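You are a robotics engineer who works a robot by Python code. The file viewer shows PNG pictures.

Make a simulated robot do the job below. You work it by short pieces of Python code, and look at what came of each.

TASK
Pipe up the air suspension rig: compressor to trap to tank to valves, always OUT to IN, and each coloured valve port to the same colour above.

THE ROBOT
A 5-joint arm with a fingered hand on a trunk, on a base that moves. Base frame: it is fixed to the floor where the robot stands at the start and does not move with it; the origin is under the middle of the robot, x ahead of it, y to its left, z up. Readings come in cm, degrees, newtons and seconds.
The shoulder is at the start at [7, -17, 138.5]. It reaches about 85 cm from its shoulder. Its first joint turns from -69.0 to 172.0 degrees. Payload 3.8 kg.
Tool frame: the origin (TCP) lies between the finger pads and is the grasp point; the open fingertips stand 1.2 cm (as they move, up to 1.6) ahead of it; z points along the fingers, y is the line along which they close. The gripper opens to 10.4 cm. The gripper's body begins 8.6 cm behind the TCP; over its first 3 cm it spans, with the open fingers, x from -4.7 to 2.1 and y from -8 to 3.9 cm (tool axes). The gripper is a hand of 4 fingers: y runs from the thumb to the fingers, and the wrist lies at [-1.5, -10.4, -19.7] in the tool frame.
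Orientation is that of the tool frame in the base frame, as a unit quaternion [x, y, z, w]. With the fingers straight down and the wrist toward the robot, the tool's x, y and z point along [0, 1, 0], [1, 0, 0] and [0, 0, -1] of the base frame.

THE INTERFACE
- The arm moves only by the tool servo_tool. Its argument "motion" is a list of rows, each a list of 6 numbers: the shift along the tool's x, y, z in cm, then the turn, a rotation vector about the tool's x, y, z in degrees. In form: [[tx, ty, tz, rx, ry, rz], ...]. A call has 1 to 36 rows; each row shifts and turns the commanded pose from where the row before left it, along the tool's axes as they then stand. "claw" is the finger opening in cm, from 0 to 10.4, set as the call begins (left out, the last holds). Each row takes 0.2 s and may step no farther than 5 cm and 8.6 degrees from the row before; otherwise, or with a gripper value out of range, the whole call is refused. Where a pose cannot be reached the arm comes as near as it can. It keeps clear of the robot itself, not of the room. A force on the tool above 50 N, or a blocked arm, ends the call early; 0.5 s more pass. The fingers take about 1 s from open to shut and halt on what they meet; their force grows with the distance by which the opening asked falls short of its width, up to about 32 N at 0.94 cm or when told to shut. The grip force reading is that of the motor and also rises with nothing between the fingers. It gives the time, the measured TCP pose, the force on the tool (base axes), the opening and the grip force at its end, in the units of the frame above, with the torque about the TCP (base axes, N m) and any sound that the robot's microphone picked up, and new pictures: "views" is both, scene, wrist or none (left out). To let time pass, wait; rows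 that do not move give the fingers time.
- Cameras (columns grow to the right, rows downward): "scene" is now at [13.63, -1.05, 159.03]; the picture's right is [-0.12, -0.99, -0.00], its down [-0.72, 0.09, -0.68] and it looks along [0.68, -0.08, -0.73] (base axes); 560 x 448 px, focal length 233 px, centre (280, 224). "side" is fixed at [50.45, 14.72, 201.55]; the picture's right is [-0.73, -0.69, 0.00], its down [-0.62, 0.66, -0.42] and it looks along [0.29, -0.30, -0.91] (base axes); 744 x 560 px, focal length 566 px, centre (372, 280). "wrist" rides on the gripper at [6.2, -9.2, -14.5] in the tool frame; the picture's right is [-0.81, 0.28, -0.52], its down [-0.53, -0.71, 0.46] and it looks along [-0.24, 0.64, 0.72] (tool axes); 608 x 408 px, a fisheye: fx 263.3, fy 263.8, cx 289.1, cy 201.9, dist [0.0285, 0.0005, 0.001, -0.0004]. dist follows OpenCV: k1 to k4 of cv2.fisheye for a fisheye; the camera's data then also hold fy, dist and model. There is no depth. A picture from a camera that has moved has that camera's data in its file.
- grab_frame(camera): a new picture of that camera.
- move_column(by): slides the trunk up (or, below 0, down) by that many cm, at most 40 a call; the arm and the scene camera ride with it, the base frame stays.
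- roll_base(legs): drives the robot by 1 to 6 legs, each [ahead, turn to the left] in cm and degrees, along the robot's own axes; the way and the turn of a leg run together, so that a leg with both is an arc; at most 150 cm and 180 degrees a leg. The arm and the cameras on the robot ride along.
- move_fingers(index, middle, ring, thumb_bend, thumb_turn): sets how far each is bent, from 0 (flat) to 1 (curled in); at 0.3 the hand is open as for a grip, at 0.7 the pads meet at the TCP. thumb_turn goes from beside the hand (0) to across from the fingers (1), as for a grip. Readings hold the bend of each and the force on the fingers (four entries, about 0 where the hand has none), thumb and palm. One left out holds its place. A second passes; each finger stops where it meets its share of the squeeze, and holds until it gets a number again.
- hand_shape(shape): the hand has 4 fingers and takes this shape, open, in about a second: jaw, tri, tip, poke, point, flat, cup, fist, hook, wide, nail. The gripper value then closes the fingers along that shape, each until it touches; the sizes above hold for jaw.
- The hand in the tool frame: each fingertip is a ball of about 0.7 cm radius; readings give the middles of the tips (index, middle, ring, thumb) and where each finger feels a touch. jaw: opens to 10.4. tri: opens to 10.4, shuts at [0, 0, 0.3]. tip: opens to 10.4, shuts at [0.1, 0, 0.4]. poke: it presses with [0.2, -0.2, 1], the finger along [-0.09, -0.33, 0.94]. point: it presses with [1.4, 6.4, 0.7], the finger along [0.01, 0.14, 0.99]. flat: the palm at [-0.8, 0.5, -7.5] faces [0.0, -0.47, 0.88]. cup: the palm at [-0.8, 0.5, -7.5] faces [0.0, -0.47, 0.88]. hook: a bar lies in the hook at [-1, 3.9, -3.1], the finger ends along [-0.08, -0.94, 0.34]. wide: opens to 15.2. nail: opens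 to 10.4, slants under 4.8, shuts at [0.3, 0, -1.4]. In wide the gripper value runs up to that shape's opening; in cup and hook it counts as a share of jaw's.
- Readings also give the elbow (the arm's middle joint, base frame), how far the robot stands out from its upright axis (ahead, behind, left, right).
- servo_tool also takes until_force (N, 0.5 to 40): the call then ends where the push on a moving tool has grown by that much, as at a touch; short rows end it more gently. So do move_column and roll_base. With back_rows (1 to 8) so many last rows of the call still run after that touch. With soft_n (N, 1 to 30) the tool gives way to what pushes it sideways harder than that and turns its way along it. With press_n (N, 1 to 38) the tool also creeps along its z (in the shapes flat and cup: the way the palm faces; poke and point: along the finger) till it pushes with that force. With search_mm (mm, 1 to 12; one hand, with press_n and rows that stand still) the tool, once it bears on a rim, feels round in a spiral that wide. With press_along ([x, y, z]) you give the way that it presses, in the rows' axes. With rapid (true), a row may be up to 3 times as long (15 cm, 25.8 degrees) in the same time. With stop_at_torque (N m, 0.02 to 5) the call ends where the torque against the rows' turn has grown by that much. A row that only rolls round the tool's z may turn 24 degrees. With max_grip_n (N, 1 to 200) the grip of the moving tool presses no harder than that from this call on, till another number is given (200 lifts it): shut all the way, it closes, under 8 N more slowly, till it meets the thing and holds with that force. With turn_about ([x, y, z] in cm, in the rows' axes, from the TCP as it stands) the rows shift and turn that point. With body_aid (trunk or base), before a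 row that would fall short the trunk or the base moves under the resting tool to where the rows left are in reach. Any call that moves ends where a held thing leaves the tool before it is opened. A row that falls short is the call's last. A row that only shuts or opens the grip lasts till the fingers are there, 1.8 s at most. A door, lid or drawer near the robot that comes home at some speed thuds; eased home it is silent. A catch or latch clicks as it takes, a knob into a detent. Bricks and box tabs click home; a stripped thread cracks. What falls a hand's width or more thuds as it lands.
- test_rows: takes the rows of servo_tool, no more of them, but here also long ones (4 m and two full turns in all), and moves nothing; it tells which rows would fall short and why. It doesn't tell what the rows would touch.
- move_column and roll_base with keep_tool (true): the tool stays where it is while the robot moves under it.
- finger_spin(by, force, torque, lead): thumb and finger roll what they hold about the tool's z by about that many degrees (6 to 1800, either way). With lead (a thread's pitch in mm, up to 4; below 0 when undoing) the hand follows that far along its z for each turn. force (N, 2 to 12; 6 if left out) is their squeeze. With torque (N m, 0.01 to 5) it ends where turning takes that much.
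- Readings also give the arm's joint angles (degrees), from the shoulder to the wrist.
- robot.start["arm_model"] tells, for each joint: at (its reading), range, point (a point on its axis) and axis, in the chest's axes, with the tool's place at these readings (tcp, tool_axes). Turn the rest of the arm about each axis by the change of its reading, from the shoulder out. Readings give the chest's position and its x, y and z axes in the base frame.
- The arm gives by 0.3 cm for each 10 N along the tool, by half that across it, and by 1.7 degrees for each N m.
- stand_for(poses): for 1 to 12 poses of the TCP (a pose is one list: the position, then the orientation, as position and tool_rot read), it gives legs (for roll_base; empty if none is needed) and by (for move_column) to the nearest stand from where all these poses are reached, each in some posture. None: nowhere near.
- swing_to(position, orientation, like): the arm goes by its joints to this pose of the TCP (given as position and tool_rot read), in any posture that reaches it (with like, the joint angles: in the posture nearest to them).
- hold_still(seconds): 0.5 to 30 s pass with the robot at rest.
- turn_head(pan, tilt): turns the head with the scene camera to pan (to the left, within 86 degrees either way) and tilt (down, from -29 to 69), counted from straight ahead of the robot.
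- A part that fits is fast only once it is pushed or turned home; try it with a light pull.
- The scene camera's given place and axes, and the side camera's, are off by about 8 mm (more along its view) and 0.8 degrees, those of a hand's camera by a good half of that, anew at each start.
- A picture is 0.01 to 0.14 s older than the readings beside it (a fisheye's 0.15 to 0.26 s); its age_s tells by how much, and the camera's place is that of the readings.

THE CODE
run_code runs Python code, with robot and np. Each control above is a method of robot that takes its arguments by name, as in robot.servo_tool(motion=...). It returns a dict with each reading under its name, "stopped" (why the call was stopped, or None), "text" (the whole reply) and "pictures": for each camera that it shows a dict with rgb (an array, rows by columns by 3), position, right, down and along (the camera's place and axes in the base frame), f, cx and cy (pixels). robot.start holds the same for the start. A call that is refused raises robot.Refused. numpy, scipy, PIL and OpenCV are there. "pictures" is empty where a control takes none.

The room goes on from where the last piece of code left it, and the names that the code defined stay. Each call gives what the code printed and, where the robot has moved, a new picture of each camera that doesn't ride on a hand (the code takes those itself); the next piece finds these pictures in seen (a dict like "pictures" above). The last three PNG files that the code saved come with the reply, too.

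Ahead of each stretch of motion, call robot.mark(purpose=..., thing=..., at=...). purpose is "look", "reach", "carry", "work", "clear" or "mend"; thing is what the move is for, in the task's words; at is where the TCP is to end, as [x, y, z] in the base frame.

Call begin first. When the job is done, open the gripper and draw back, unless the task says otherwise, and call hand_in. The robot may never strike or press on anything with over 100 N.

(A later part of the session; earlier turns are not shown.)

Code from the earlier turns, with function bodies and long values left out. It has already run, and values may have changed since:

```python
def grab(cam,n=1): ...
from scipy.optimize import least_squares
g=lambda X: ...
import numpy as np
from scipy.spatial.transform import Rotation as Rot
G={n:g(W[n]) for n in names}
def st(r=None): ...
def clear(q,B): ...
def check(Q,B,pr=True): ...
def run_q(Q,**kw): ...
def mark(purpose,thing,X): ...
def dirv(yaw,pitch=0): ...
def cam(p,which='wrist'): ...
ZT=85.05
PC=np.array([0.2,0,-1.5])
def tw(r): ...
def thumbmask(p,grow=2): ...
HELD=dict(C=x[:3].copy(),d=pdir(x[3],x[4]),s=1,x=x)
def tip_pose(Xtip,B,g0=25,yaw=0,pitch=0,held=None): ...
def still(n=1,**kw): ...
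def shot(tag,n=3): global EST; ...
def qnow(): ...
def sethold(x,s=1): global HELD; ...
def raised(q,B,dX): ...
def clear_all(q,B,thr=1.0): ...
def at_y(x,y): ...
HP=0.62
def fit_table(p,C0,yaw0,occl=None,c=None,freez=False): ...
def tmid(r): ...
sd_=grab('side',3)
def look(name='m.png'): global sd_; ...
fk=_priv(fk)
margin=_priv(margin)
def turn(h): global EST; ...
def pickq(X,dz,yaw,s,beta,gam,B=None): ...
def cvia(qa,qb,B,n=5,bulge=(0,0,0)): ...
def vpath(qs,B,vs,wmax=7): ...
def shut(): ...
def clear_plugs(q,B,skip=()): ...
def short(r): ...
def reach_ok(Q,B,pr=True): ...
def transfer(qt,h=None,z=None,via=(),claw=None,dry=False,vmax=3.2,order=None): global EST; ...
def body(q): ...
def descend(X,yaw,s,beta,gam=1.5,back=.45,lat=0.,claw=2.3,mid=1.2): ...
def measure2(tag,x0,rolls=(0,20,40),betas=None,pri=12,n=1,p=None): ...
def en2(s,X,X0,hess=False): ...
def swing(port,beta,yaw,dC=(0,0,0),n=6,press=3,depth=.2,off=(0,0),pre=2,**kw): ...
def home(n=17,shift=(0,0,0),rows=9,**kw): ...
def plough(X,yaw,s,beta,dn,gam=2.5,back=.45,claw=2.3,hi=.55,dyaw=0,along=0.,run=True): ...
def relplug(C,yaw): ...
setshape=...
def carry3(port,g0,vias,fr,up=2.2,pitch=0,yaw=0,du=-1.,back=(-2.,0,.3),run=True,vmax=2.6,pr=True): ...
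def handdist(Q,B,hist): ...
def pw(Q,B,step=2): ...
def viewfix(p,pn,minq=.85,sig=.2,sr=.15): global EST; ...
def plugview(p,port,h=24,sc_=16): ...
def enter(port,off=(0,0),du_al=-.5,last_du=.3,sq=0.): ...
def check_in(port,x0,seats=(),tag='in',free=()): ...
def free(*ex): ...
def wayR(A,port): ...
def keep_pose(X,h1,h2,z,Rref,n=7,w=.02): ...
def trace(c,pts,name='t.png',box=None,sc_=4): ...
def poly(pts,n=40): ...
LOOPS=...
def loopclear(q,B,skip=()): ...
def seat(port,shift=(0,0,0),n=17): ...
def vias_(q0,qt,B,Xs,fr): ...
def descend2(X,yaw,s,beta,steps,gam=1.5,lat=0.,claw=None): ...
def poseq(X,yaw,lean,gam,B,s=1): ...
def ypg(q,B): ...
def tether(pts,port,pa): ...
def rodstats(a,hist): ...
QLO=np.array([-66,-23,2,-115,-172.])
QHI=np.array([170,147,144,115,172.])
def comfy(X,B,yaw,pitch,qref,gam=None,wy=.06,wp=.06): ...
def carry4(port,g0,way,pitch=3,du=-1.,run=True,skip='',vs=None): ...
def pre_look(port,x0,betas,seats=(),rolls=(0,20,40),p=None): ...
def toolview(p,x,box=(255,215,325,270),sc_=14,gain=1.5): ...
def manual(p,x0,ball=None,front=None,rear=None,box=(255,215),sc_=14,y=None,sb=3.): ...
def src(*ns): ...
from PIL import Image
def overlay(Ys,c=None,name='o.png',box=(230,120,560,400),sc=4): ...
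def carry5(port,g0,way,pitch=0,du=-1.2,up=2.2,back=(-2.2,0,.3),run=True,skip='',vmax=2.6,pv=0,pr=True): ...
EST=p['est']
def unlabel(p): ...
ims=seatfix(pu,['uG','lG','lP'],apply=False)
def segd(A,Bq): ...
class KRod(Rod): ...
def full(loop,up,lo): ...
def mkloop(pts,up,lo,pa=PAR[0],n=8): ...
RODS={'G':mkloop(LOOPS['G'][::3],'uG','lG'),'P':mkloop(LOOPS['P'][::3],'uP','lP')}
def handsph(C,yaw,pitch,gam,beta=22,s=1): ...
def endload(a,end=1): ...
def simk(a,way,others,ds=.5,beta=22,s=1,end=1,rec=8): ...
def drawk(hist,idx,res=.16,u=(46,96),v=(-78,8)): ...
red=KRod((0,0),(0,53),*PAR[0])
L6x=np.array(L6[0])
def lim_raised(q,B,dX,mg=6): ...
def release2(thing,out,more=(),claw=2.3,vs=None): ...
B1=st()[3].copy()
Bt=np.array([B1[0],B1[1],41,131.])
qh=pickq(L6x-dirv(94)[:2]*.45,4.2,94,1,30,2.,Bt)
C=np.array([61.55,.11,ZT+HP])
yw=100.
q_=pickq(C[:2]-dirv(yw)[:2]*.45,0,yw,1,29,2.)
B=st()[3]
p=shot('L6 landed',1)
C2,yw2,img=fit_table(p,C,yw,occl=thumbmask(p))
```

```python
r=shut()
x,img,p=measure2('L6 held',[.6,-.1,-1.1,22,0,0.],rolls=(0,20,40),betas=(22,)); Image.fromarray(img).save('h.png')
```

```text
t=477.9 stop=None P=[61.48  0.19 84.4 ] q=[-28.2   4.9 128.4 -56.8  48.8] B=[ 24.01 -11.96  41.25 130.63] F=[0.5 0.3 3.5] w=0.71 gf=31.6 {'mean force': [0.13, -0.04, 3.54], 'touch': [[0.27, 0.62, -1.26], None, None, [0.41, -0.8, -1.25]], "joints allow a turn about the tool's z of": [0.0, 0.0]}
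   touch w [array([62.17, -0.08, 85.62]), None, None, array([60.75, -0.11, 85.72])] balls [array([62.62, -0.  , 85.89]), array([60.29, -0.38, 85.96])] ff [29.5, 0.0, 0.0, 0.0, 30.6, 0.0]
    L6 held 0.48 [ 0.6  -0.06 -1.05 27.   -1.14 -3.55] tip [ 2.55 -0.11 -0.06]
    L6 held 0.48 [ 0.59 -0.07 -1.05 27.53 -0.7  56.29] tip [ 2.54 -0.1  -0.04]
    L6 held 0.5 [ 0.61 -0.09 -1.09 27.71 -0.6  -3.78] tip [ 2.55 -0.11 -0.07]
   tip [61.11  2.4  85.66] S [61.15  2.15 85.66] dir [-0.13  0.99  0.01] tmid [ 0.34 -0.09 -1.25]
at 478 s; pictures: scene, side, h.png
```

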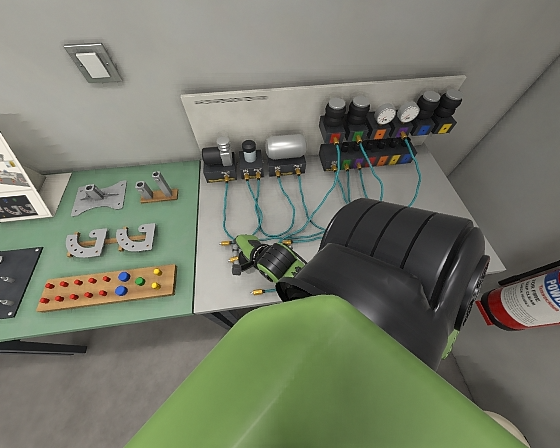

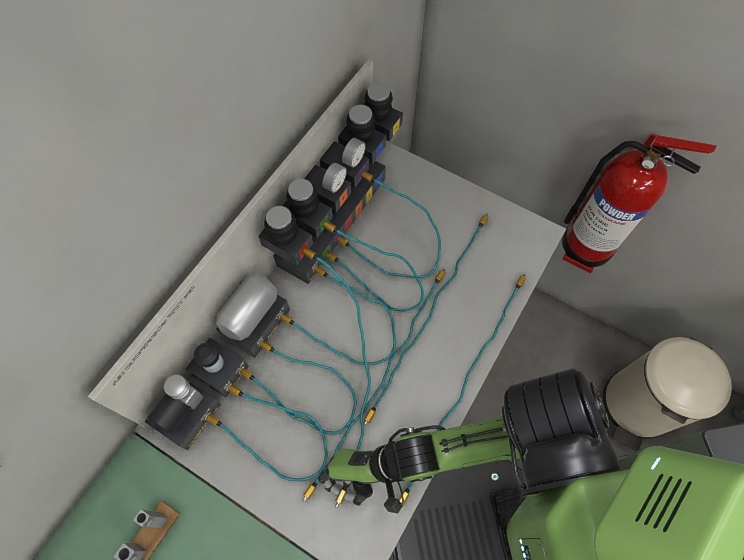

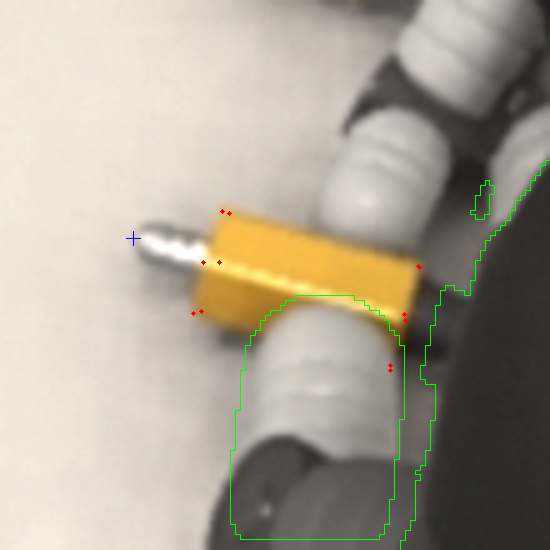

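```python
def way6(Q,Bs):
    out=[]
    for q,B_ in zip(Q,Bs):
        P,R=fk(q,B_)[:2]; d=R@HELD['d']; out.append(np.r_[P+R@HELD['C'],np.degrees(np.arctan2(d[1],d[0])),np.degrees(np.arcsin(d[2])),np.degrees(np.arcsin(-R[2,1]))*HELD['s']])
    return out
def planL(port,h2,Xm,ym,pm,way,g0=20,pitch=3,du=-1.2,up=2.,pr=True):
    B=st()[3]; B2=B.copy(); B2[2]=h2; q0=qnow()
    o=tip_pose(G[port]+[du,0,0],B2,g0,0,pitch); oe=tip_pose(G[port]+[1,0,0],B2,o['gam'],0,pitch)
    print('   gam',round(o['gam'],1),'lean',round(np.degrees(np.arcsin(o['R'][0,2])),1),o['q'].round(0),'home',oe['q'].round(0),clear_all(oe['q'],B2,1.),clear_plugs(oe['q'],B2))
    qm=comfy(Xm,B2,ym,pm,q0*.7+o['q']*.3); Q1=vpath([q0,raised(q0,B,np.array([0,0,up])),qm],B,[.6,1.5,1.5],wmax=6.5)
    vq=[comfy(X_,B2,y_,p_,qm+(o['q']-qm)*f) for X_,y_,p_,f in way]; Q2=vpath([qm]+vq+[o['q']],B2,[1.2]+[2.4]*(len(vq)-2)+[1.8,1.2,.5])
    hs_=np.linspace(B[2],h2,8)[1:]; Qa=[q0]+Q1+[qm]*len(hs_)+Q2; Bs=[B]*(1+len(Q1))+[np.r_[B[:2],h_,B[3]] for h_ in hs_]+[B2]*len(Q2); W6=way6(Qa,Bs)
    if pr:
        for i in list(range(0,len(Qa),2))+[len(Qa)-1]: print(W6[i].round(0),Qa[i].round(0),clear(Qa[i],Bs[i]),loopclear(Qa[i],Bs[i],skip=port[1])[:3],clear_plugs(Qa[i],Bs[i])[:2],round(body(Qa[i])))
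    print('   rows',len(Q1),len(Q2),'margin',round(min(margin(q) for q in Qa),1)); return Q1,qm,Q2,W6
x[3]=24; sethold(x,1)
wayR=[((70,-43,100),18,22,.25),((77,-49.5,99.5),4,18,.5),((82.5,-50.6,93),0,10,.75),((86.5,-50.6,88.6),0,4,.93)]
Q1,qm,Q2,W6=planL('lR',0,(64,-32,95),45,18,wayR)
a,os_,hist=simk(red,W6[::2]+[W6[-1]+[2.2,0,0,0,0,0]],[RODS['G'],RODS['P']],beta=24)
Image.fromarray(drawk(hist,np.linspace(20,len(hist)-1,12).astype(int))).save('o.png'); print([round(h[4][1]) for h in hist[::8]])
```

```text
gam 19.0 lean 26.8 [ 33.  20.  63. -72.  96.] home [ 38.  19.  54. -69.  95.] [(2, 9, 0.81), (9, 9, 0.92), (17, 13, 0.38)] (0.72, 'lP', [0.2, -3.8, -2.2])
[61.  0. 86. 97.  4.  2.] [-28.   5. 129. -57.  49.] (0.18, 2, 0) (30.8, 'G', 60) (18.69, 'cOUT') 5
[61.  0. 87. 97.  4.  2.] [-28.   5. 132. -61.  49.] (1.85, 2, 0) (31.1, 'G', 60) (18.8, 'cOUT') 5
[63. -0. 89. 94.  7.  0.] [-28.   9. 134. -60.  56.] (3.87, 7, 0) (29.6, 'G', 60) (17.65, 'cOUT') 10
[65. -1. 91. 91. 13. -1.] [-28.  15. 134. -55.  67.] (5.46, 7, 0) (27.6, 'G', 59) (16.4, 'tIN') 15
[67. -0. 94. 90. 20. -3.] [-29.  20. 134. -48.  77.] (7.31, 7, 0) (25.8, 'G', 59) (15.95, 'tIN') 20
[68. -5. 95. 85. 24. -4.] [-29.  22. 134. -45.  81.] (8.31, 7, 0) (25.6, 'G', 60) (15.34, 'tIN') 22
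[ 69. -14.  95.  73.  24.  -4.] [-29.  22. 134. -45.  81.] (8.31, 7, 0) (19.8, 'G', 6) (15.32, 'kIN') 22
[ 68. -23.  95.  61.  24.  -4.] [-29.  22. 134. -45.  81.] (8.31, 7, 0) (13.5, 'G', 7) (16.66, 'uR') 22
[ 64. -32.  95.  49.  24.  -4.] [-29.  22. 134. -45.  81.] (8.31, 7, 0) (9.4, 'G', 7) (18.94, 'uR') 22
[ 65. -34.  95.  42.  22.   1.] [-27.  26. 134. -53.  90.] (7.96, 7, 0) (7.7, 'G', 1) (18.96, 'uG') 27
[ 66. -37.  95.  34.  21.   4.] [-24.  30. 134. -60.  98.] (8.37, 7, 0) (5.5, 'G', 1) (18.11, 'uG') 31
[ 68. -40.  96.  26.  20.   6.] [-20.  34. 134. -68. 106.] (9.66, 7, 0) (4.2, 'G', 25) (17.23, 'uG') 39
[ 70. -42.  99.  20.  21.   6.] [-14.  36. 134. -75. 111.] (11.94, 7, 0) (3.8, 'G', 2) (15.6, 'uG') 46
[ 73. -44. 101.  15.  22.   5.] [ -6.  36. 130. -81. 111.] (14.04, 7, 0) (4.2, 'G', 19) (13.4, 'uG') 46
[ 76. -48. 100.   8.  19.   6.] [  2.  34. 121. -84. 110.] (13.42, 7, 0) (2.9, 'G', 31) (11.13, 'uP') 44
[ 79. -50.  98.   2.  17.   9.] [  9.  31. 110. -84. 108.] (11.66, 7, 0) (1.1, 'G', 9) (7.47, 'uP') 40
[ 82. -50.  95.   1.  13.  12.] [ 14.  27.  99. -82. 105.] (8.49, 7, 0) (1.6, 'G', 38) (6.2, 'uP') 35
[ 84. -51.  92.  -0.   9.  15.] [ 19.  24.  89. -80. 102.] (5.74, 7, 0) (1.9, 'G', 14) (5.36, 'uP') 33
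[ 86. -50.  90.  -0.   6.  16.] [ 24.  22.  79. -78.  99.] (3.43, 2, 0) (1.1, 'G', 15) (3.03, 'lP') 32
[ 88. -50.  88.   0.   4.  18.] [ 29.  21.  69. -75.  97.] (1.75, 2, 0) (0.4, 'G', 15) (1.42, 'lP') 32
[ 89. -51.  87.   0.   3.  19.] [ 33.  20.  63. -72.  96.] (1.11, 2, 0) (0.6, 'G', 15) (1.03, 'lP') 33
[ 89. -51.  87.   0.   3.  19.] [ 33.  20.  63. -72.  96.] (1.11, 2, 0) (0.6, 'G', 15) (1.03, 'lP') 33
   rows 9 24 margin 9.6
[35, 119, 126, 131, 135, 135, 131, 125, 129, 120, 83, 37, -10, -47, -17, 48, 45, 44, 14, -21, -7, 10, 9]
at 478 s; pictures: o.png
```

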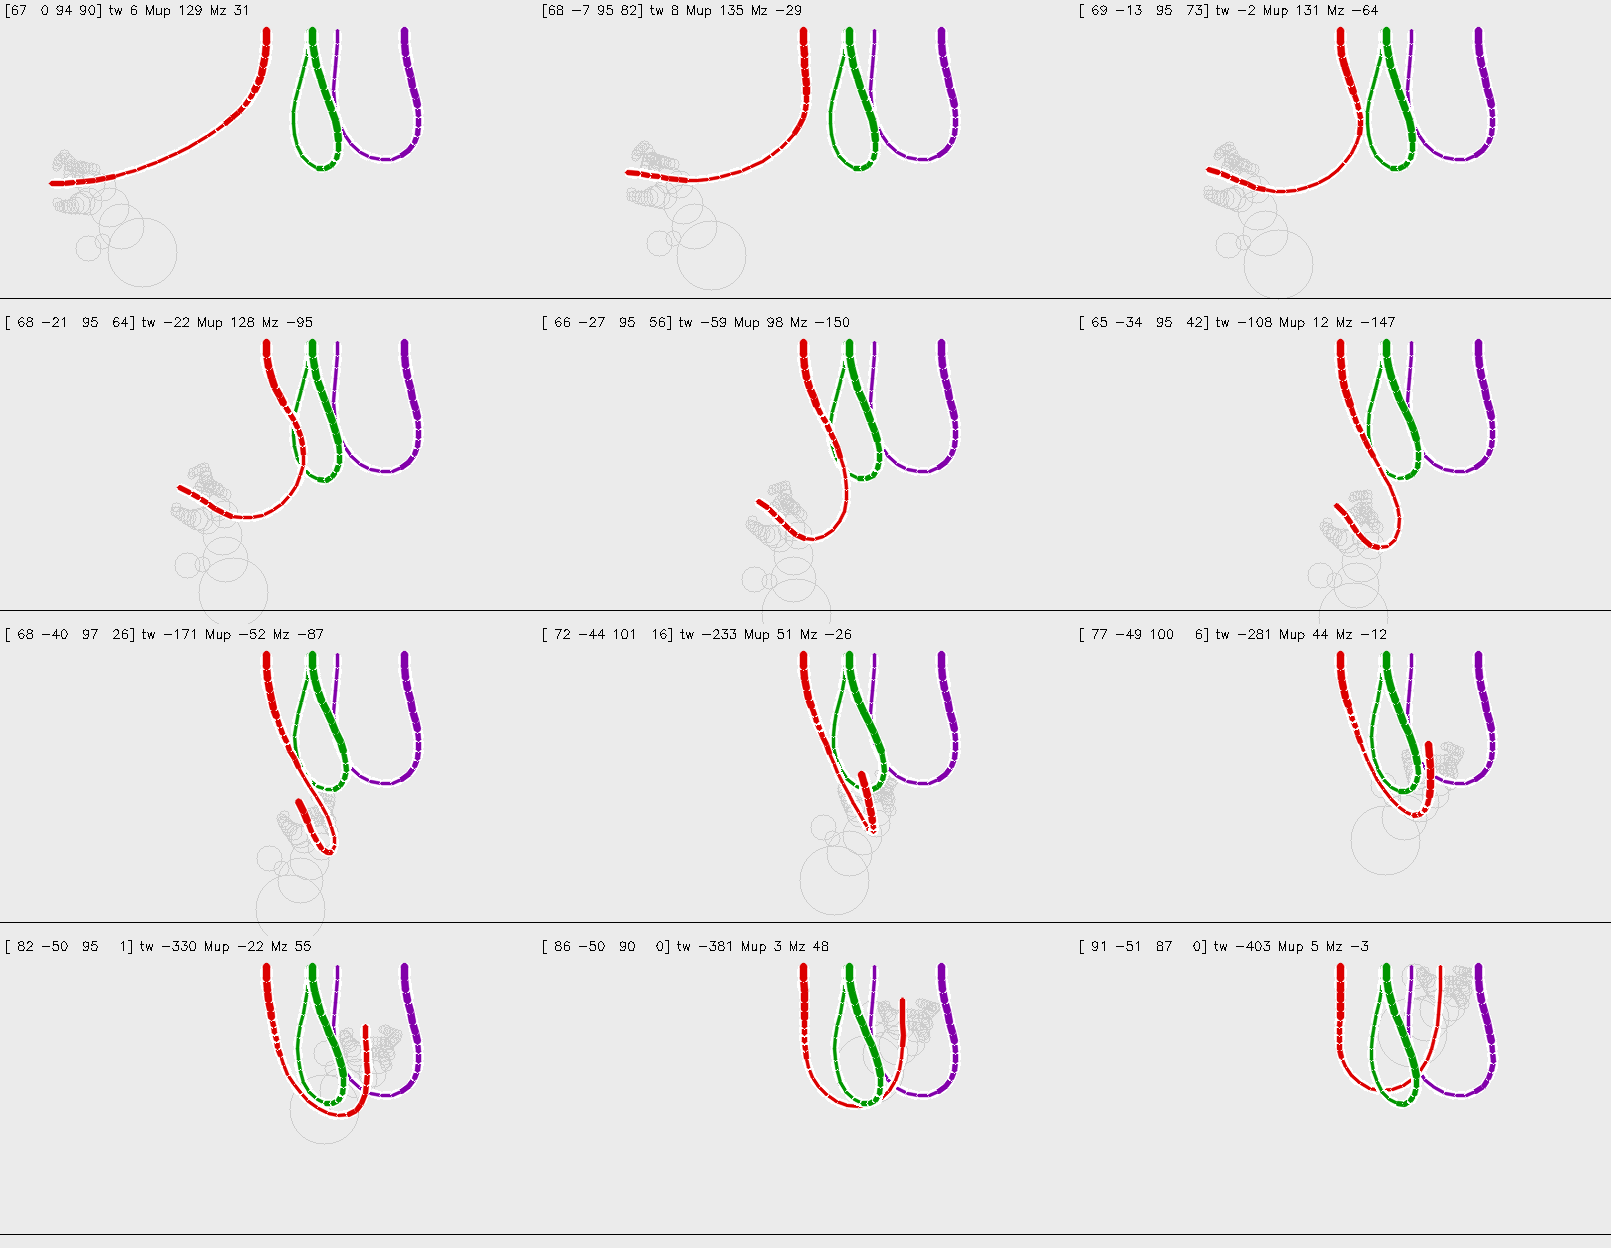

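```python
mark('carry','red hose to the red valve port',G['lR']-[3,0,1.4])
B=st()[3]; assert reach_ok(Q1,B)
r=run_q(Q1); tw(r); assert not r['stopped'] and not short(r) and tmid(r) is not None
r=turn(0.); tw(r)
x,img,p=measure2('L6 carried',x,rolls=(0,20,40),betas=(16,24)); Image.fromarray(img).save('h.png'); Image.fromarray(p['rgb']).resize((1216,816),Image.LANCZOS).save('w.png'); look()
```

```text
t=480.1 stop=None P=[67.45  0.06 93.76] q=[-29.5  22.6 134.1 -44.1  81.8] B=[ 24.09 -12.06  41.25 130.71] F=[ 0.9  0.8 -0.1] w=0.74 gf=15.0 {'touch': [[0.41, 0.56, -1.13], None, None, [0.38, -0.86, -1.0]], "joints allow a turn about the tool's z of": [30.0, -10.0]}
   err [ 0.05 -0.26 -0.08] [0.21 0.13 0.02]
   touch w [array([67.92, -0.53, 94.85]), None, None, array([66.52, -0.4 , 94.65])] balls [array([68.34, -0.56, 95.26]), array([66.02, -0.93, 94.77])] ff [13.8, 0.1, 0.0, 0.0, 12.8, 0.0]
base -41.3 (8.25, 7, 0)
t=482.6 stop=None P=[ 64.78 -31.03  93.7 ] q=[-29.4  22.2 134.1 -44.2  81.4] B=[ 24.06 -11.97   0.33 130.6 ] F=[-0.4  0.5 -0.3] w=0.72 gf=14.8 {'touch': [[0.08, 0.48, -0.95], None, None, [0.13, -0.78, -1.21]]}
   touch w [array([ 64.65, -31.81,  94.42]), None, None, array([ 63.62, -31.06,  94.55])] balls [array([ 64.81, -32.16,  94.98]), array([ 63.05, -30.84,  94.71])] ff [13.0, 0.0, 0.0, 0.1, 11.4, 0.0]
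    L6 carried 1.23 [ 0.55 -0.07 -0.91 17.96 -3.3  -0.86] tip [ 2.63 -0.2  -0.23]
    L6 carried 1.23 [ 0.56 -0.09 -0.93 17.77 -3.39 59.08] tip [ 2.64 -0.21 -0.26]
    L6 carried 1.24 [ 0.55 -0.09 -0.92 18.14 -3.16 -0.16] tip [ 2.63 -0.21 -0.24]
    L6 carried 1.29 [ 0.49 -0.02 -0.83 19.86 -1.91 57.15] tip [ 2.54 -0.09 -0.08]
   tip [ 65.6  -29.71  95.79] S [ 65.47 -29.88  95.67] dir [0.52 0.69 0.5 ] tmid [ 0.11 -0.15 -1.08]
[([91.5, 1.59], 1.0, 89), ([91.47, -5.52], 180.0, 89), ([67.74, -51.0], 99.0, 60), ([67.06, 2.4], 87.0, 99), ([66.16, -69.34], 92.0, 53), ([65.37, -34.25], 46.0, 65), ([64.9, -15.84], 89.0, 89), ([51.72, -59.39], 91.0, 59), ([51.17, -6.03], 99.0, 44)]
at 483 s; pictures: scene, side, h.png, w.png, m.png
```

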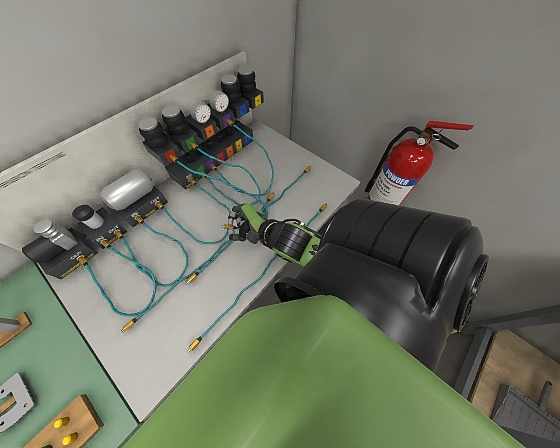

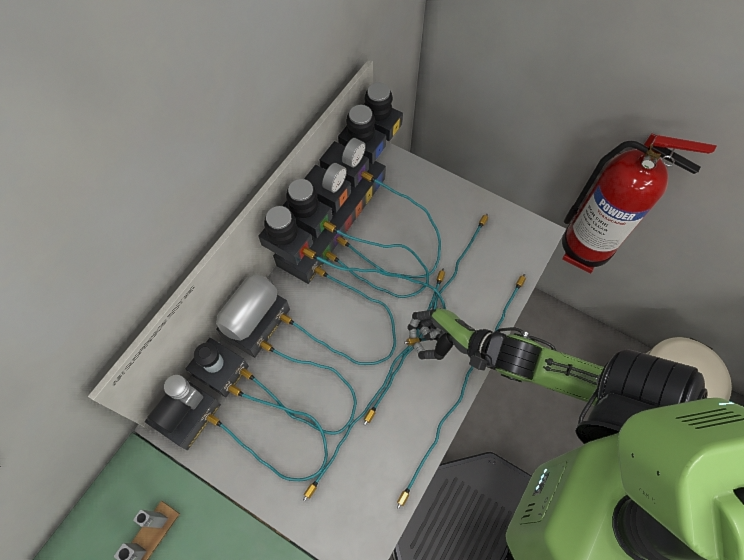

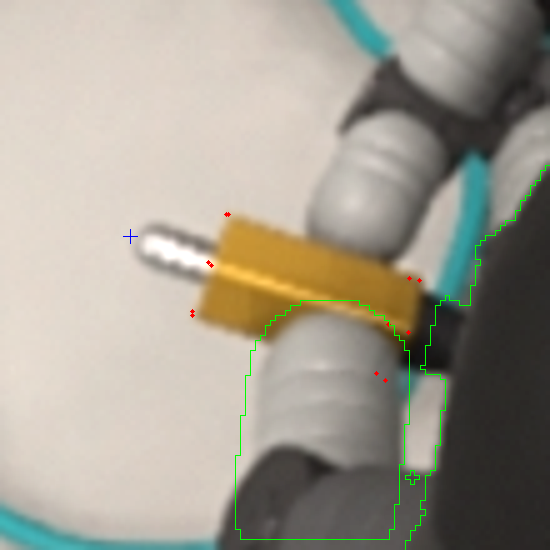

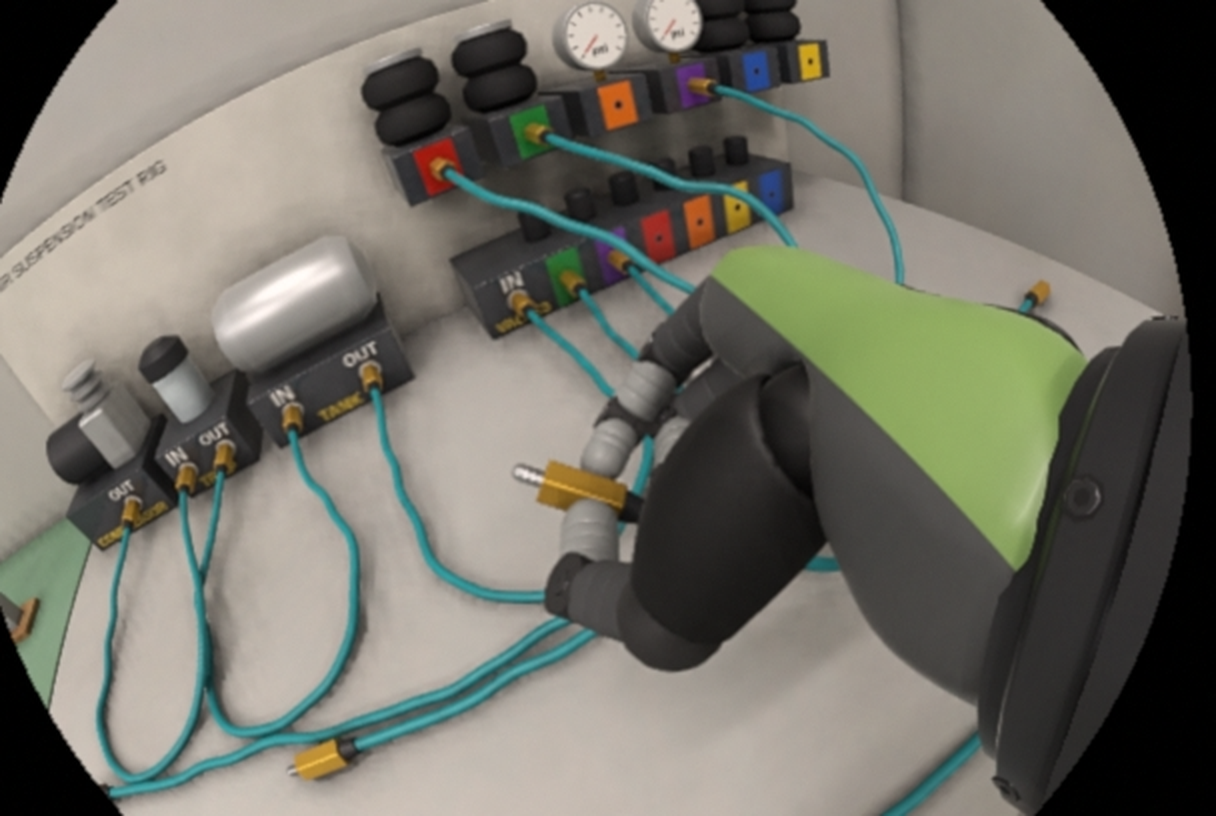

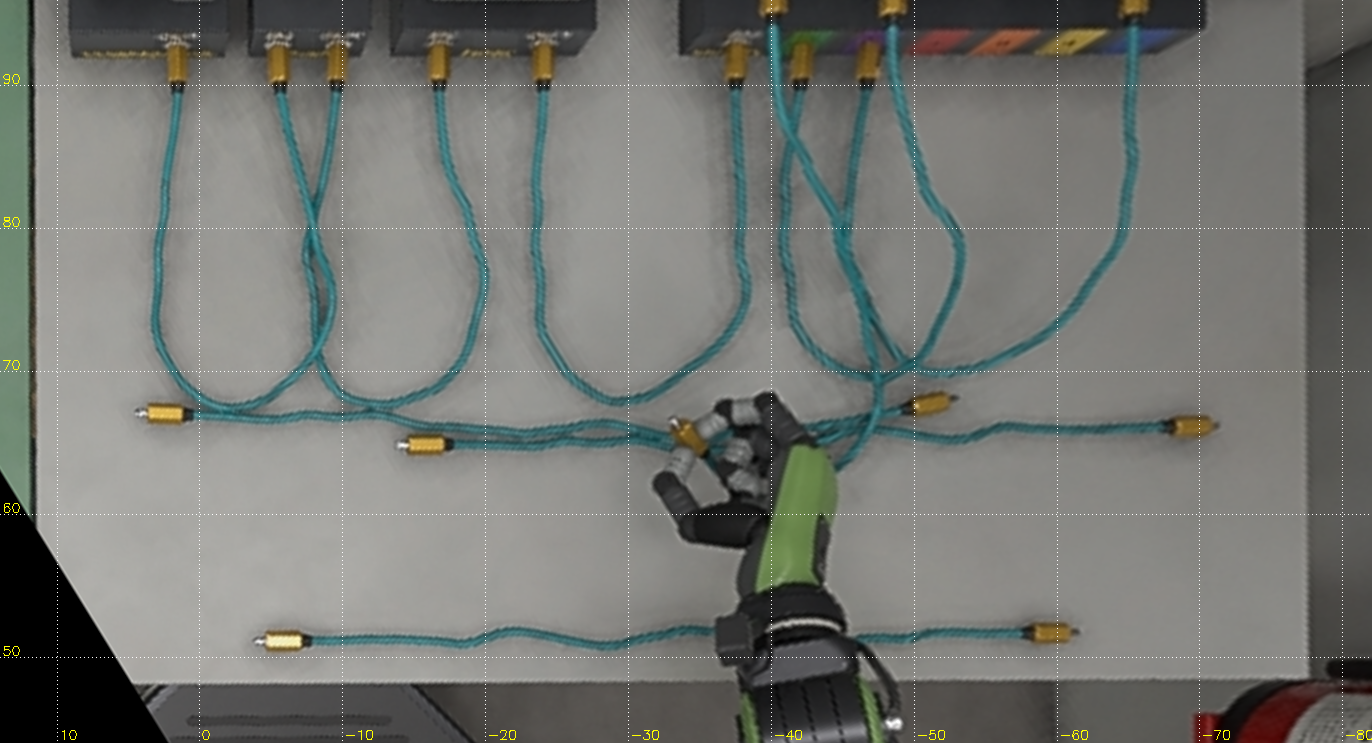

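```python
import copy
W1=W6[:1+len(Q1)+7]; SIM={}
for pa in [(1600,15,.33),(2400,15,.25),(3500,15,.2)]:
    r0=copy.deepcopy(red); k=KRod((0,0),(0,53),*pa); k.X=r0.X.copy(); k.fix=r0.fix; k.th0=r0.th0; k.GJ=.75*pa[0]; [k.step() for i in range(3)]
    oo=[]
    for key,(u_,l_) in (('G',('uG','lG')),('P',('uP','lP'))):
        KRod.GJ=.75*pa[0]; o=mkloop(LOOPS[key][::3],u_,l_,pa); o.GJ=.75*pa[0]; oo.append(o)
    KRod.GJ=1200.
    SIM[pa]=simk(k,W1[::2]+[W1[-1]],oo,beta=20)
ims=[]
for pa,(a,os_,hist) in SIM.items():
    overlay([a.X,os_[0].X],box=(290,200,500,400),sc=3); ims.append(np.array(Image.open('o.png')))
Image.fromarray(np.hstack(ims)).save('o.png')
csc=cam(grab('scene',2),'scene'); ims=[]
for pa,(a,os_,hist) in SIM.items():
    overlay([a.X,os_[0].X],c=csc,box=(150,110,310,260),sc=4,name='t.png'); ims.append(np.array(Image.open('t.png')))
Image.fromarray(np.hstack(ims)).save('t.png')
```

```text
Traceback (most recent call last):
  File "code306", line 9, in <module>
    SIM[pa]=simk(k,W1[::2]+[W1[-1]],oo,beta=20)
            ~~~~^^^^^^^^^^^^^^^^^^^^^^^^^^^^^^^
  File "code298", line 19, in simk
    W_=np.array(way,float); t=np.r_[0,np.cumsum(np.linalg.norm(np.diff(W_,axis=0)*[1,1,1,.15,.15,.1],axis=1))]; f=PchipInterpolator(t,W_); hist=[]
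                                                                                                                  ~~~~~~~~~~~~~~~~~^^^^^^
ValueError: `x` must be strictly increasing sequence.
at 483 s; pictures: none, as the robot has not moved
```

```python
SIM={}
for pa in [(1600,15,.33),(2400,15,.25),(3500,15,.2)]:
    r0=copy.deepcopy(red); k=KRod((0,0),(0,53),*pa); k.X=r0.X.copy(); k.fix=r0.fix; k.th0=r0.th0; k.GJ=.75*pa[0]; [k.step() for i in range(3)]
    oo=[]
    for key,(u_,l_) in (('G',('uG','lG')),('P',('uP','lP'))):
        KRod.GJ=.75*pa[0]; o=mkloop(LOOPS[key][::3],u_,l_,pa); o.GJ=.75*pa[0]; oo.append(o)
    KRod.GJ=1200.
    SIM[pa]=simk(k,W1[::2],oo,beta=20)
ims=[]
for pa,(a,os_,hist) in SIM.items():
    overlay([a.X,os_[0].X],box=(290,200,500,400),sc=3); ims.append(np.array(Image.open('o.png')))
Image.fromarray(np.hstack(ims)).save('o.png')
csc=cam(grab('scene',2),'scene'); ims=[]
for pa,(a,os_,hist) in SIM.items():
    overlay([a.X,os_[0].X],c=csc,box=(150,110,310,260),sc=4,name='t.png'); ims.append(np.array(Image.open('t.png')))
Image.fromarray(np.hstack(ims)).save('t.png')
```

```text
at 483 s; pictures: o.png, t.png
```

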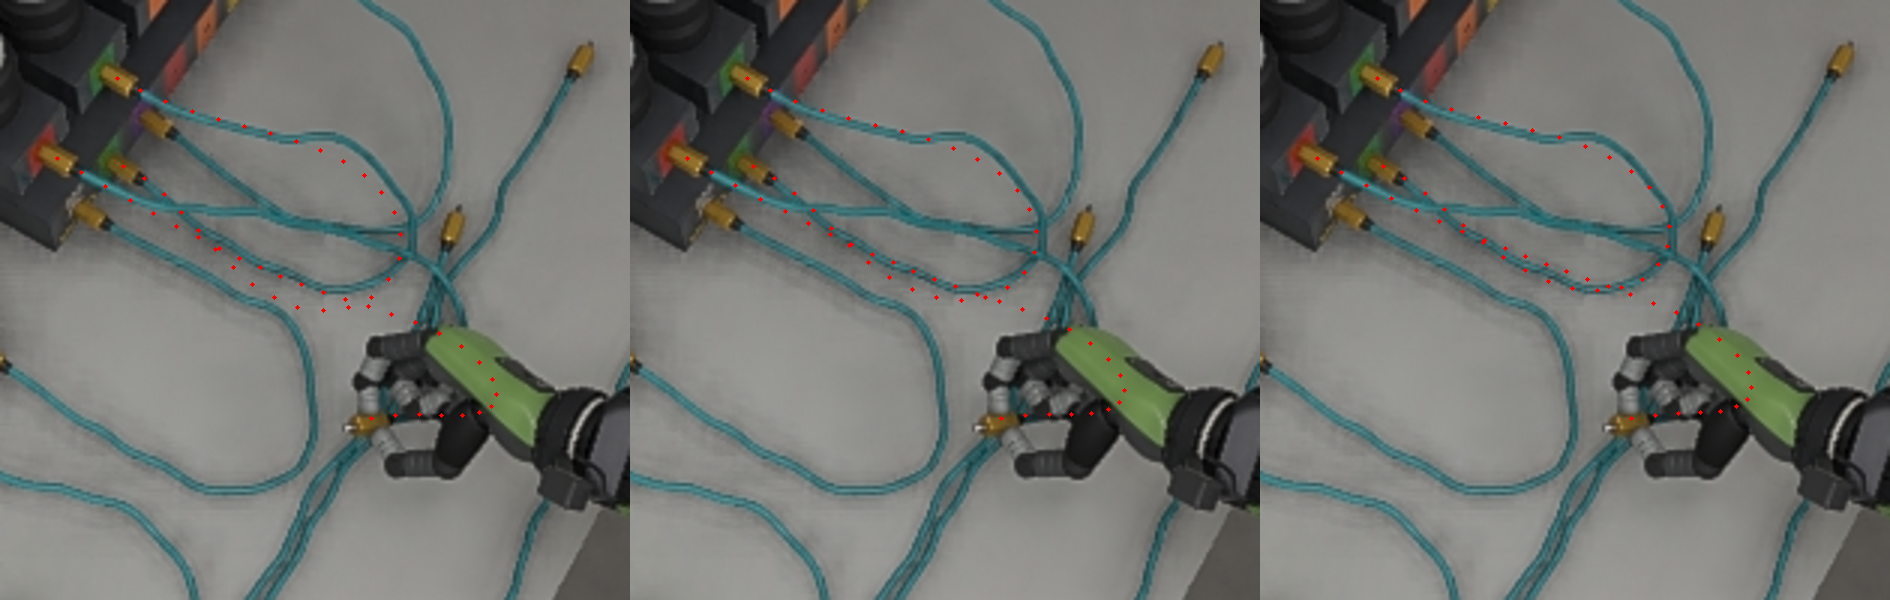

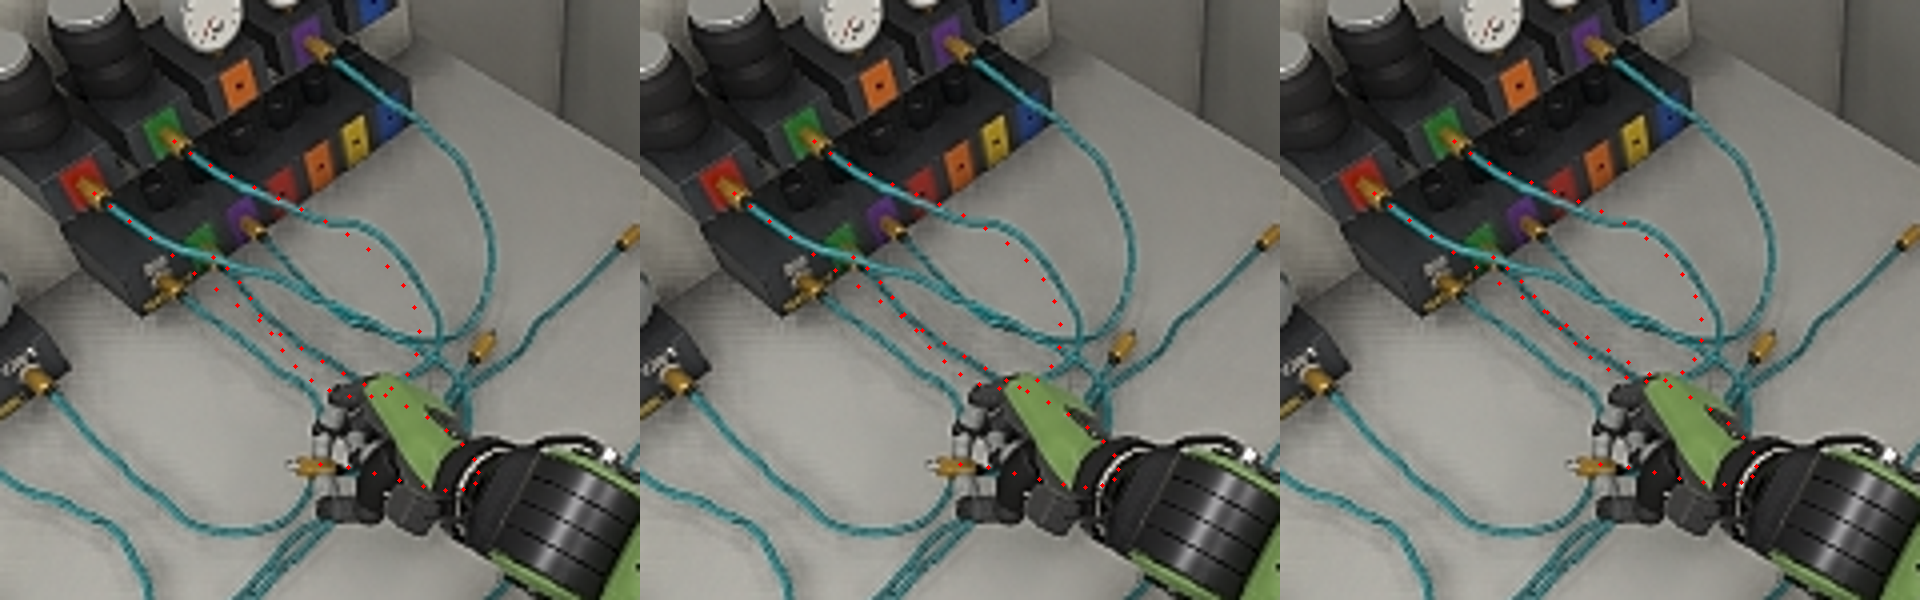

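```python
def rayof(c,uv):
    v=np.array(c['along'])+np.array(c['right'])*(uv[0]-c['cx'])/c['f']+np.array(c['down'])*(uv[1]-c['cy'])/c['f']; return v/np.linalg.norm(v)
def tricurve(c1,p1,c2,p2):
    p2=poly(np.array(p2),200); out=[]
    for uv in p1:
        d1=rayof(c1,uv); best=None
        for w in p2:
            d2=rayof(c2,w); A_=np.stack([d1,-d2],1); t=np.linalg.lstsq(A_,c2['position']-c1['position'],rcond=None)[0]; e=np.linalg.norm(A_@t-(c2['position']-c1['position'])); X=c1['position']+d1*t[0]
            if 84.5<X[2]<103 and (best is None or e<best[0]): best=(e,X)
        out.append(np.r_[best[1],best[0]])
    return np.array(out)
cs=cam(sd_,'side')
ps_=np.array([(135,197),(190,210),(255,211),(300,222),(370,240),(410,254),(445,280),(463,320)])/3+(290,200)
pc_=np.array([(105,203),(150,237),(210,265),(280,280),(340,315),(400,342),(440,365),(465,400),(467,425)])/4+(150,110)
print(tricurve(cs,ps_,csc,pc_).round(1))
ps_=np.array([(200,113),(290,138),(350,145),(395,190),(412,235),(390,272),(330,291),(260,265)])/3+(290,200)
pc_=np.array([(190,152),(260,195),(350,225),(400,260),(437,320),(432,358),(400,378)])/4+(150,110)
print(tricurve(cs,ps_[:6],csc,pc_).round(1))
```

```text
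[[ 86.5 -36.8  95.2   0. ]
 [ 82.6 -37.7  95.9   0. ]
 [ 79.  -40.5  94.7   0. ]
 [ 77.4 -44.4  87.9   0. ]
 [ 72.5 -46.5  86.3   0. ]
 [ 69.5 -47.7  85.1   0.1]
 [ 65.8 -45.3  89.3   0. ]
 [ 63.4 -44.5  86.4   0. ]]
[[ 85.9 -44.3  96.4   0. ]
 [ 78.9 -44.8  98.8   0. ]
 [ 77.1 -51.2  89.3   0.1]
 [ 72.4 -49.7  89.4   0. ]
 [ 69.7 -47.6  88.3   0. ]
 [ 69.9 -45.2  86.    0. ]]
at 483 s; pictures: none, as the robot has not moved
```

```python
pa=(3000,15,.22); a0,os0,_=SIM[(3500,15,.2)]
x=at_y(np.array([.55,-.08,-.92,19.,-2.5,0.]),-.13); sethold(x,1); B=st()[3]; w0=way6([qnow()],[B])[0]
k=copy.deepcopy(a0); k.others=(); L_=setshape(k,np.array([G['uR']-[1.2,0,0],(85,-35.8,99),(78,-40,95.5),(69,-45.2,90.3),(63,-43.5,87.3),(57.8,-39.5,88.5),(59.5,-35.5,91.8),w0[:3]])); print(L_,np.degrees(k.theta(k.X)[0]))
gq=copy.deepcopy(os0[0]); gq.others=(); pq=copy.deepcopy(os0[1]); pq.others=()
def planL2(port,way,g0=20,pitch=3,du=-1.2,pr=True,skip=None):
    B2=st()[3]; qm=qnow(); o=tip_pose(G[port]+[du,0,0],B2,g0,0,pitch); oe=tip_pose(G[port]+[1,0,0],B2,o['gam'],0,pitch)
    print('   gam',round(o['gam'],1),'lean',round(np.degrees(np.arcsin(o['R'][0,2])),1),o['q'].round(0),'home',oe['q'].round(0),clear_all(oe['q'],B2,1.),clear_plugs(oe['q'],B2))
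    vq=[comfy(X_,B2,y_,p_,qm+(o['q']-qm)*f) for X_,y_,p_,f in way]; Q2=vpath([qm]+vq+[o['q']],B2,[1.2]+[2.4]*(len(vq)-2)+[1.8,1.2,.5]); W6=way6([qm]+Q2,[B2]*(len(Q2)+1))
    if pr:
        for i in list(range(0,len(Q2),2))+[len(Q2)-1]: print(W6[i+1].round(0),Q2[i].round(0),clear(Q2[i],B2),loopclear(Q2[i],B2,skip=port[1])[:3],clear_plugs(Q2[i],B2)[:2])
    print('   rows',len(Q2),'margin',round(min(margin(q) for q in Q2),1),min(clear(q,B2) for q in Q2)); return Q2,W6
wayR=[((69,-41,101),24,24,.25),((76,-50.5,101),5,20,.5),((82.5,-51.3,93.5),0,13,.75),((86.5,-50.8,88.7),0,8,.93)]
Q2,W6=planL2('lR',wayR,pitch=6.5)
a,os_,hist=simk(k,W6[::2]+[W6[-1]+[2.2,0,0,0,-6,0]],[gq,pq],beta=19)
Image.fromarray(drawk(hist,np.linspace(0,len(hist)-1,9).astype(int))).save('o.png'); print([round(h[4][1]) for h in hist[::6]])
```

```text
52.92752778141311 -51.34635007927041
   gam 18.7 lean 25.2 [ 33.  20.  62. -73.  95.] home [ 39.  19.  52. -70.  93.] [(2, 9, 0.8), (9, 9, 0.88), (17, 13, -0.11)] (0.7, 'lP', [0.2, -3.8, -2.2])
[ 65. -32.  95.  49.  31.  -2.] [-29.  26. 134. -45.  88.] (8.44, 7, 0) (8.9, 'G', 7) (18.79, 'uR')
[ 66. -35.  97.  44.  33.   1.] [-28.  34. 135. -47. 100.] (9.43, 7, 0) (7.7, 'G', 1) (18.05, 'uG')
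[ 67. -37.  98.  38.  35.   4.] [-27.  41. 135. -50. 112.] (10.89, 7, 0) (6.3, 'G', 1) (16.74, 'uG')
[ 69. -40. 100.  32.  36.   5.] [-24.  46. 135. -55. 121.] (12.9, 7, 0) (5.7, 'G', 2) (15.36, 'uG')
[ 71. -43. 102.  25.  33.   3.] [-16.  46. 133. -66. 121.] (14.4, 7, 0) (5.2, 'G', 2) (14.37, 'uG')
[ 73. -47. 101.  15.  27.   2.] [ -7.  42. 128. -79. 116.] (14.8, 7, 0) (5.1, 'G', 31) (13.56, 'uP')
[ 77. -50. 101.   5.  20.   5.] [  6.  35. 118. -91. 108.] (14.35, 19, 0) (3.7, 'G', 9) (9.74, 'uP')
[ 80. -51.  98.   2.  17.   9.] [ 13.  31. 107. -88. 105.] (11.89, 7, 0) (1.6, 'P', 1) (6.63, 'uP')
[ 82. -51.  95.   1.  14.  12.] [ 17.  27.  97. -85. 103.] (8.68, 7, 0) (1.3, 'P', 28) (5.59, 'uP')
[ 84. -51.  92.  -0.  12.  14.] [ 21.  25.  87. -82. 100.] (5.91, 2, 0) (2.3, 'P', 0) (4.72, 'uP')
[ 86. -51.  90.  -0.   9.  16.] [ 25.  23.  78. -79.  98.] (3.51, 2, 0) (1.4, 'G', 15) (3.12, 'lP')
[ 88. -51.  88.   0.   7.  18.] [ 30.  21.  68. -76.  96.] (1.77, 2, 0) (0.6, 'G', 15) (1.48, 'lP')
[ 89. -51.  87.   0.   7.  19.] [ 33.  20.  62. -73.  95.] (1.04, 2, 0) (0.8, 'G', 15) (1.01, 'lP')
[ 89. -51.  87.   0.   7.  19.] [ 33.  20.  62. -73.  95.] (1.04, 2, 0) (0.8, 'G', 15) (1.01, 'lP')
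   rows 25 margin 9.3 (1.04, 2, 0)
[117, -18, -99, -100, -71, -42, 16, 95, 134, 61, -47, -62, -69, -74, -80, -112, -62]
at 483 s; pictures: o.png
```

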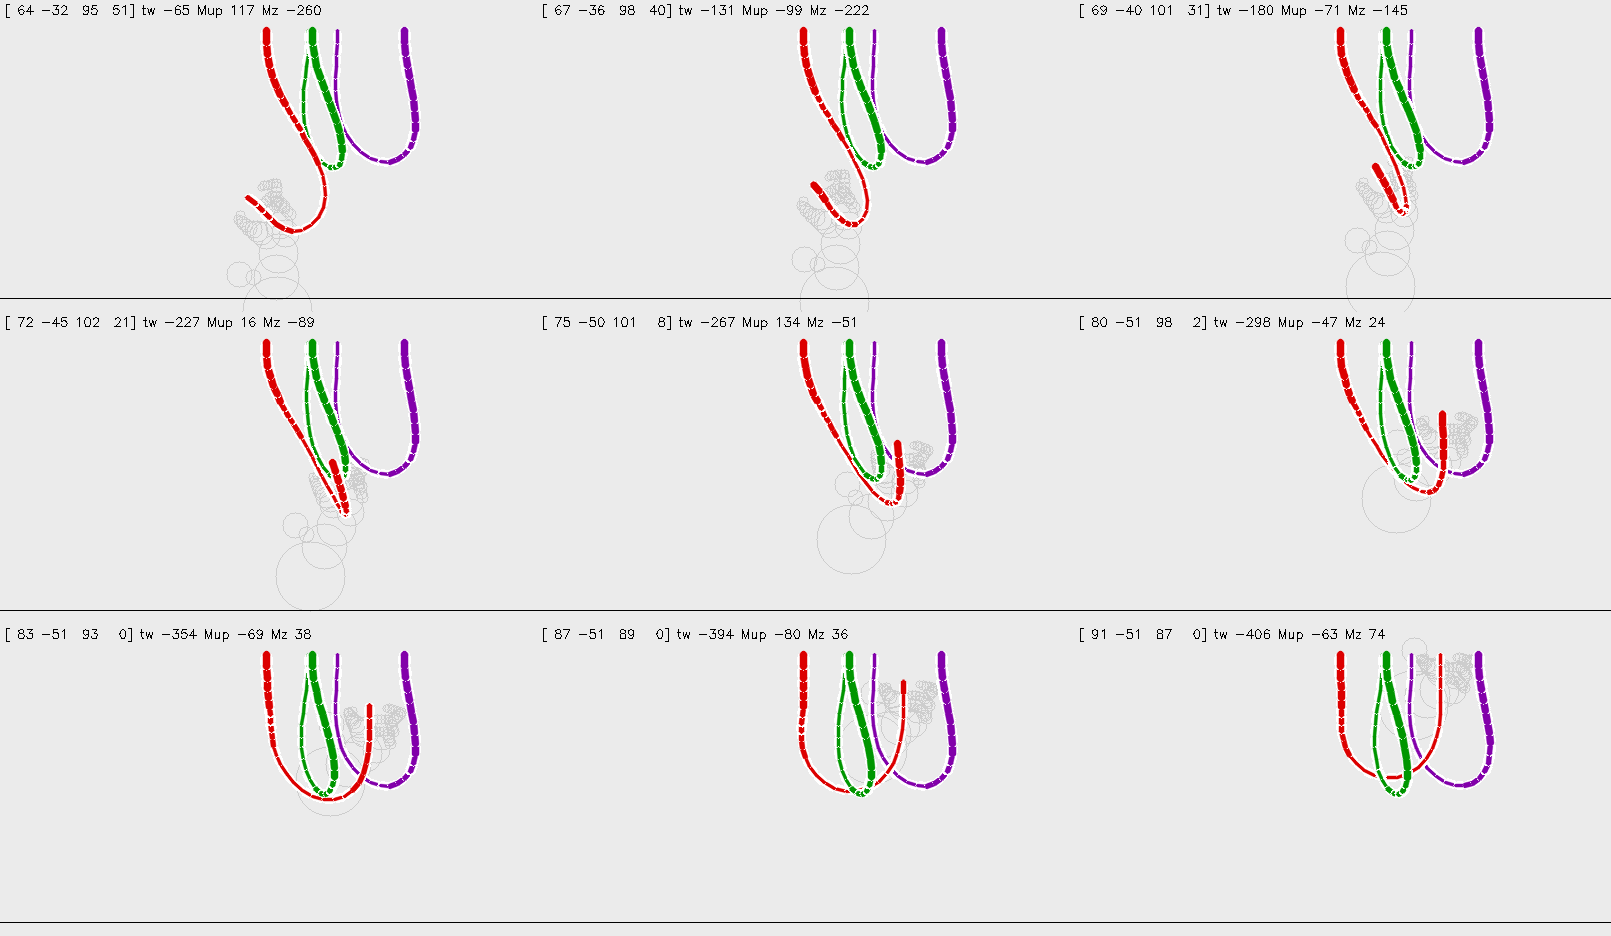

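```python
Q2,W6=planL2('lR',wayR,pitch=7.5,pr=False); B=st()[3]; assert reach_ok(Q2,B)
r=run_q(Q2+[Q2[-1]]); tw(r); print(g(r['wrist_torque']))
p=shot('lR pre',1); Image.fromarray(np.clip(p['rgb']*1.3,0,255).astype(np.uint8)).resize((1216,816),Image.LANCZOS).save('w.png')
x,img,_=measure2('lR pre',x,rolls=(0,20,40),betas=(12,22),p=unlabel(p)); Image.fromarray(img).save('h.png')
```

```text
gam 18.6 lean 26.1 [ 33.  20.  62. -73.  95.] home [ 38.  19.  53. -69.  94.] [(2, 9, 0.79), (9, 9, 0.91), (17, 13, 0.2)] (0.64, 'lP', [0.2, -3.8, -2.2])
   rows 25 margin 9.3 (1.0, 2, 0)
t=488.1 stop=None P=[ 88.87 -50.26  86.25] q=[ 32.5  20.4  62.4 -72.5  95.4] B=[ 24.02 -12.     0.38 130.6 ] F=[0.3 0.  0.1] w=0.77 gf=14.4 {'touch': [[1.2, 0.32, -1.08], None, None, [0.43, -0.93, -1.14]], "joints allow a turn about the tool's z of": [20.0, -10.0]}
   err [0.01 0.09 0.08] [-0.06 -0.08  0.04]
   touch w [array([ 89.47, -51.05,  87.57]), None, None, array([ 88.75, -49.77,  87.7 ])] balls [array([ 89.07, -51.63,  87.7 ]), array([ 88.46, -49.43,  88.03])] ff [14.1, 0.0, 0.0, 0.0, 15.0, 0.1]
[0.03 0.01 0.01]
    lR pre 1.1 [  0.76  -0.27  -0.92   8.66 -16.03  55.31] tip [ 2.84 -0.87 -0.61]
    lR pre 1.12 [  0.74  -0.26  -0.91   9.02 -15.84  -4.48] tip [ 2.83 -0.85 -0.58]
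    lR pre 1.12 [  0.75  -0.26  -0.91   8.79 -15.88  55.41] tip [ 2.83 -0.86 -0.59]
    lR pre 1.14 [  0.7   -0.25  -0.86   9.6  -14.58  17.3 ] tip [ 2.79 -0.8  -0.5 ]
   tip [ 91.13 -50.05  88.17] S [ 90.9  -50.09  88.08] dir [0.92 0.17 0.36] tmid [ 0.81 -0.31 -1.11]
at 488 s; pictures: scene, side, w.png, h.png
```

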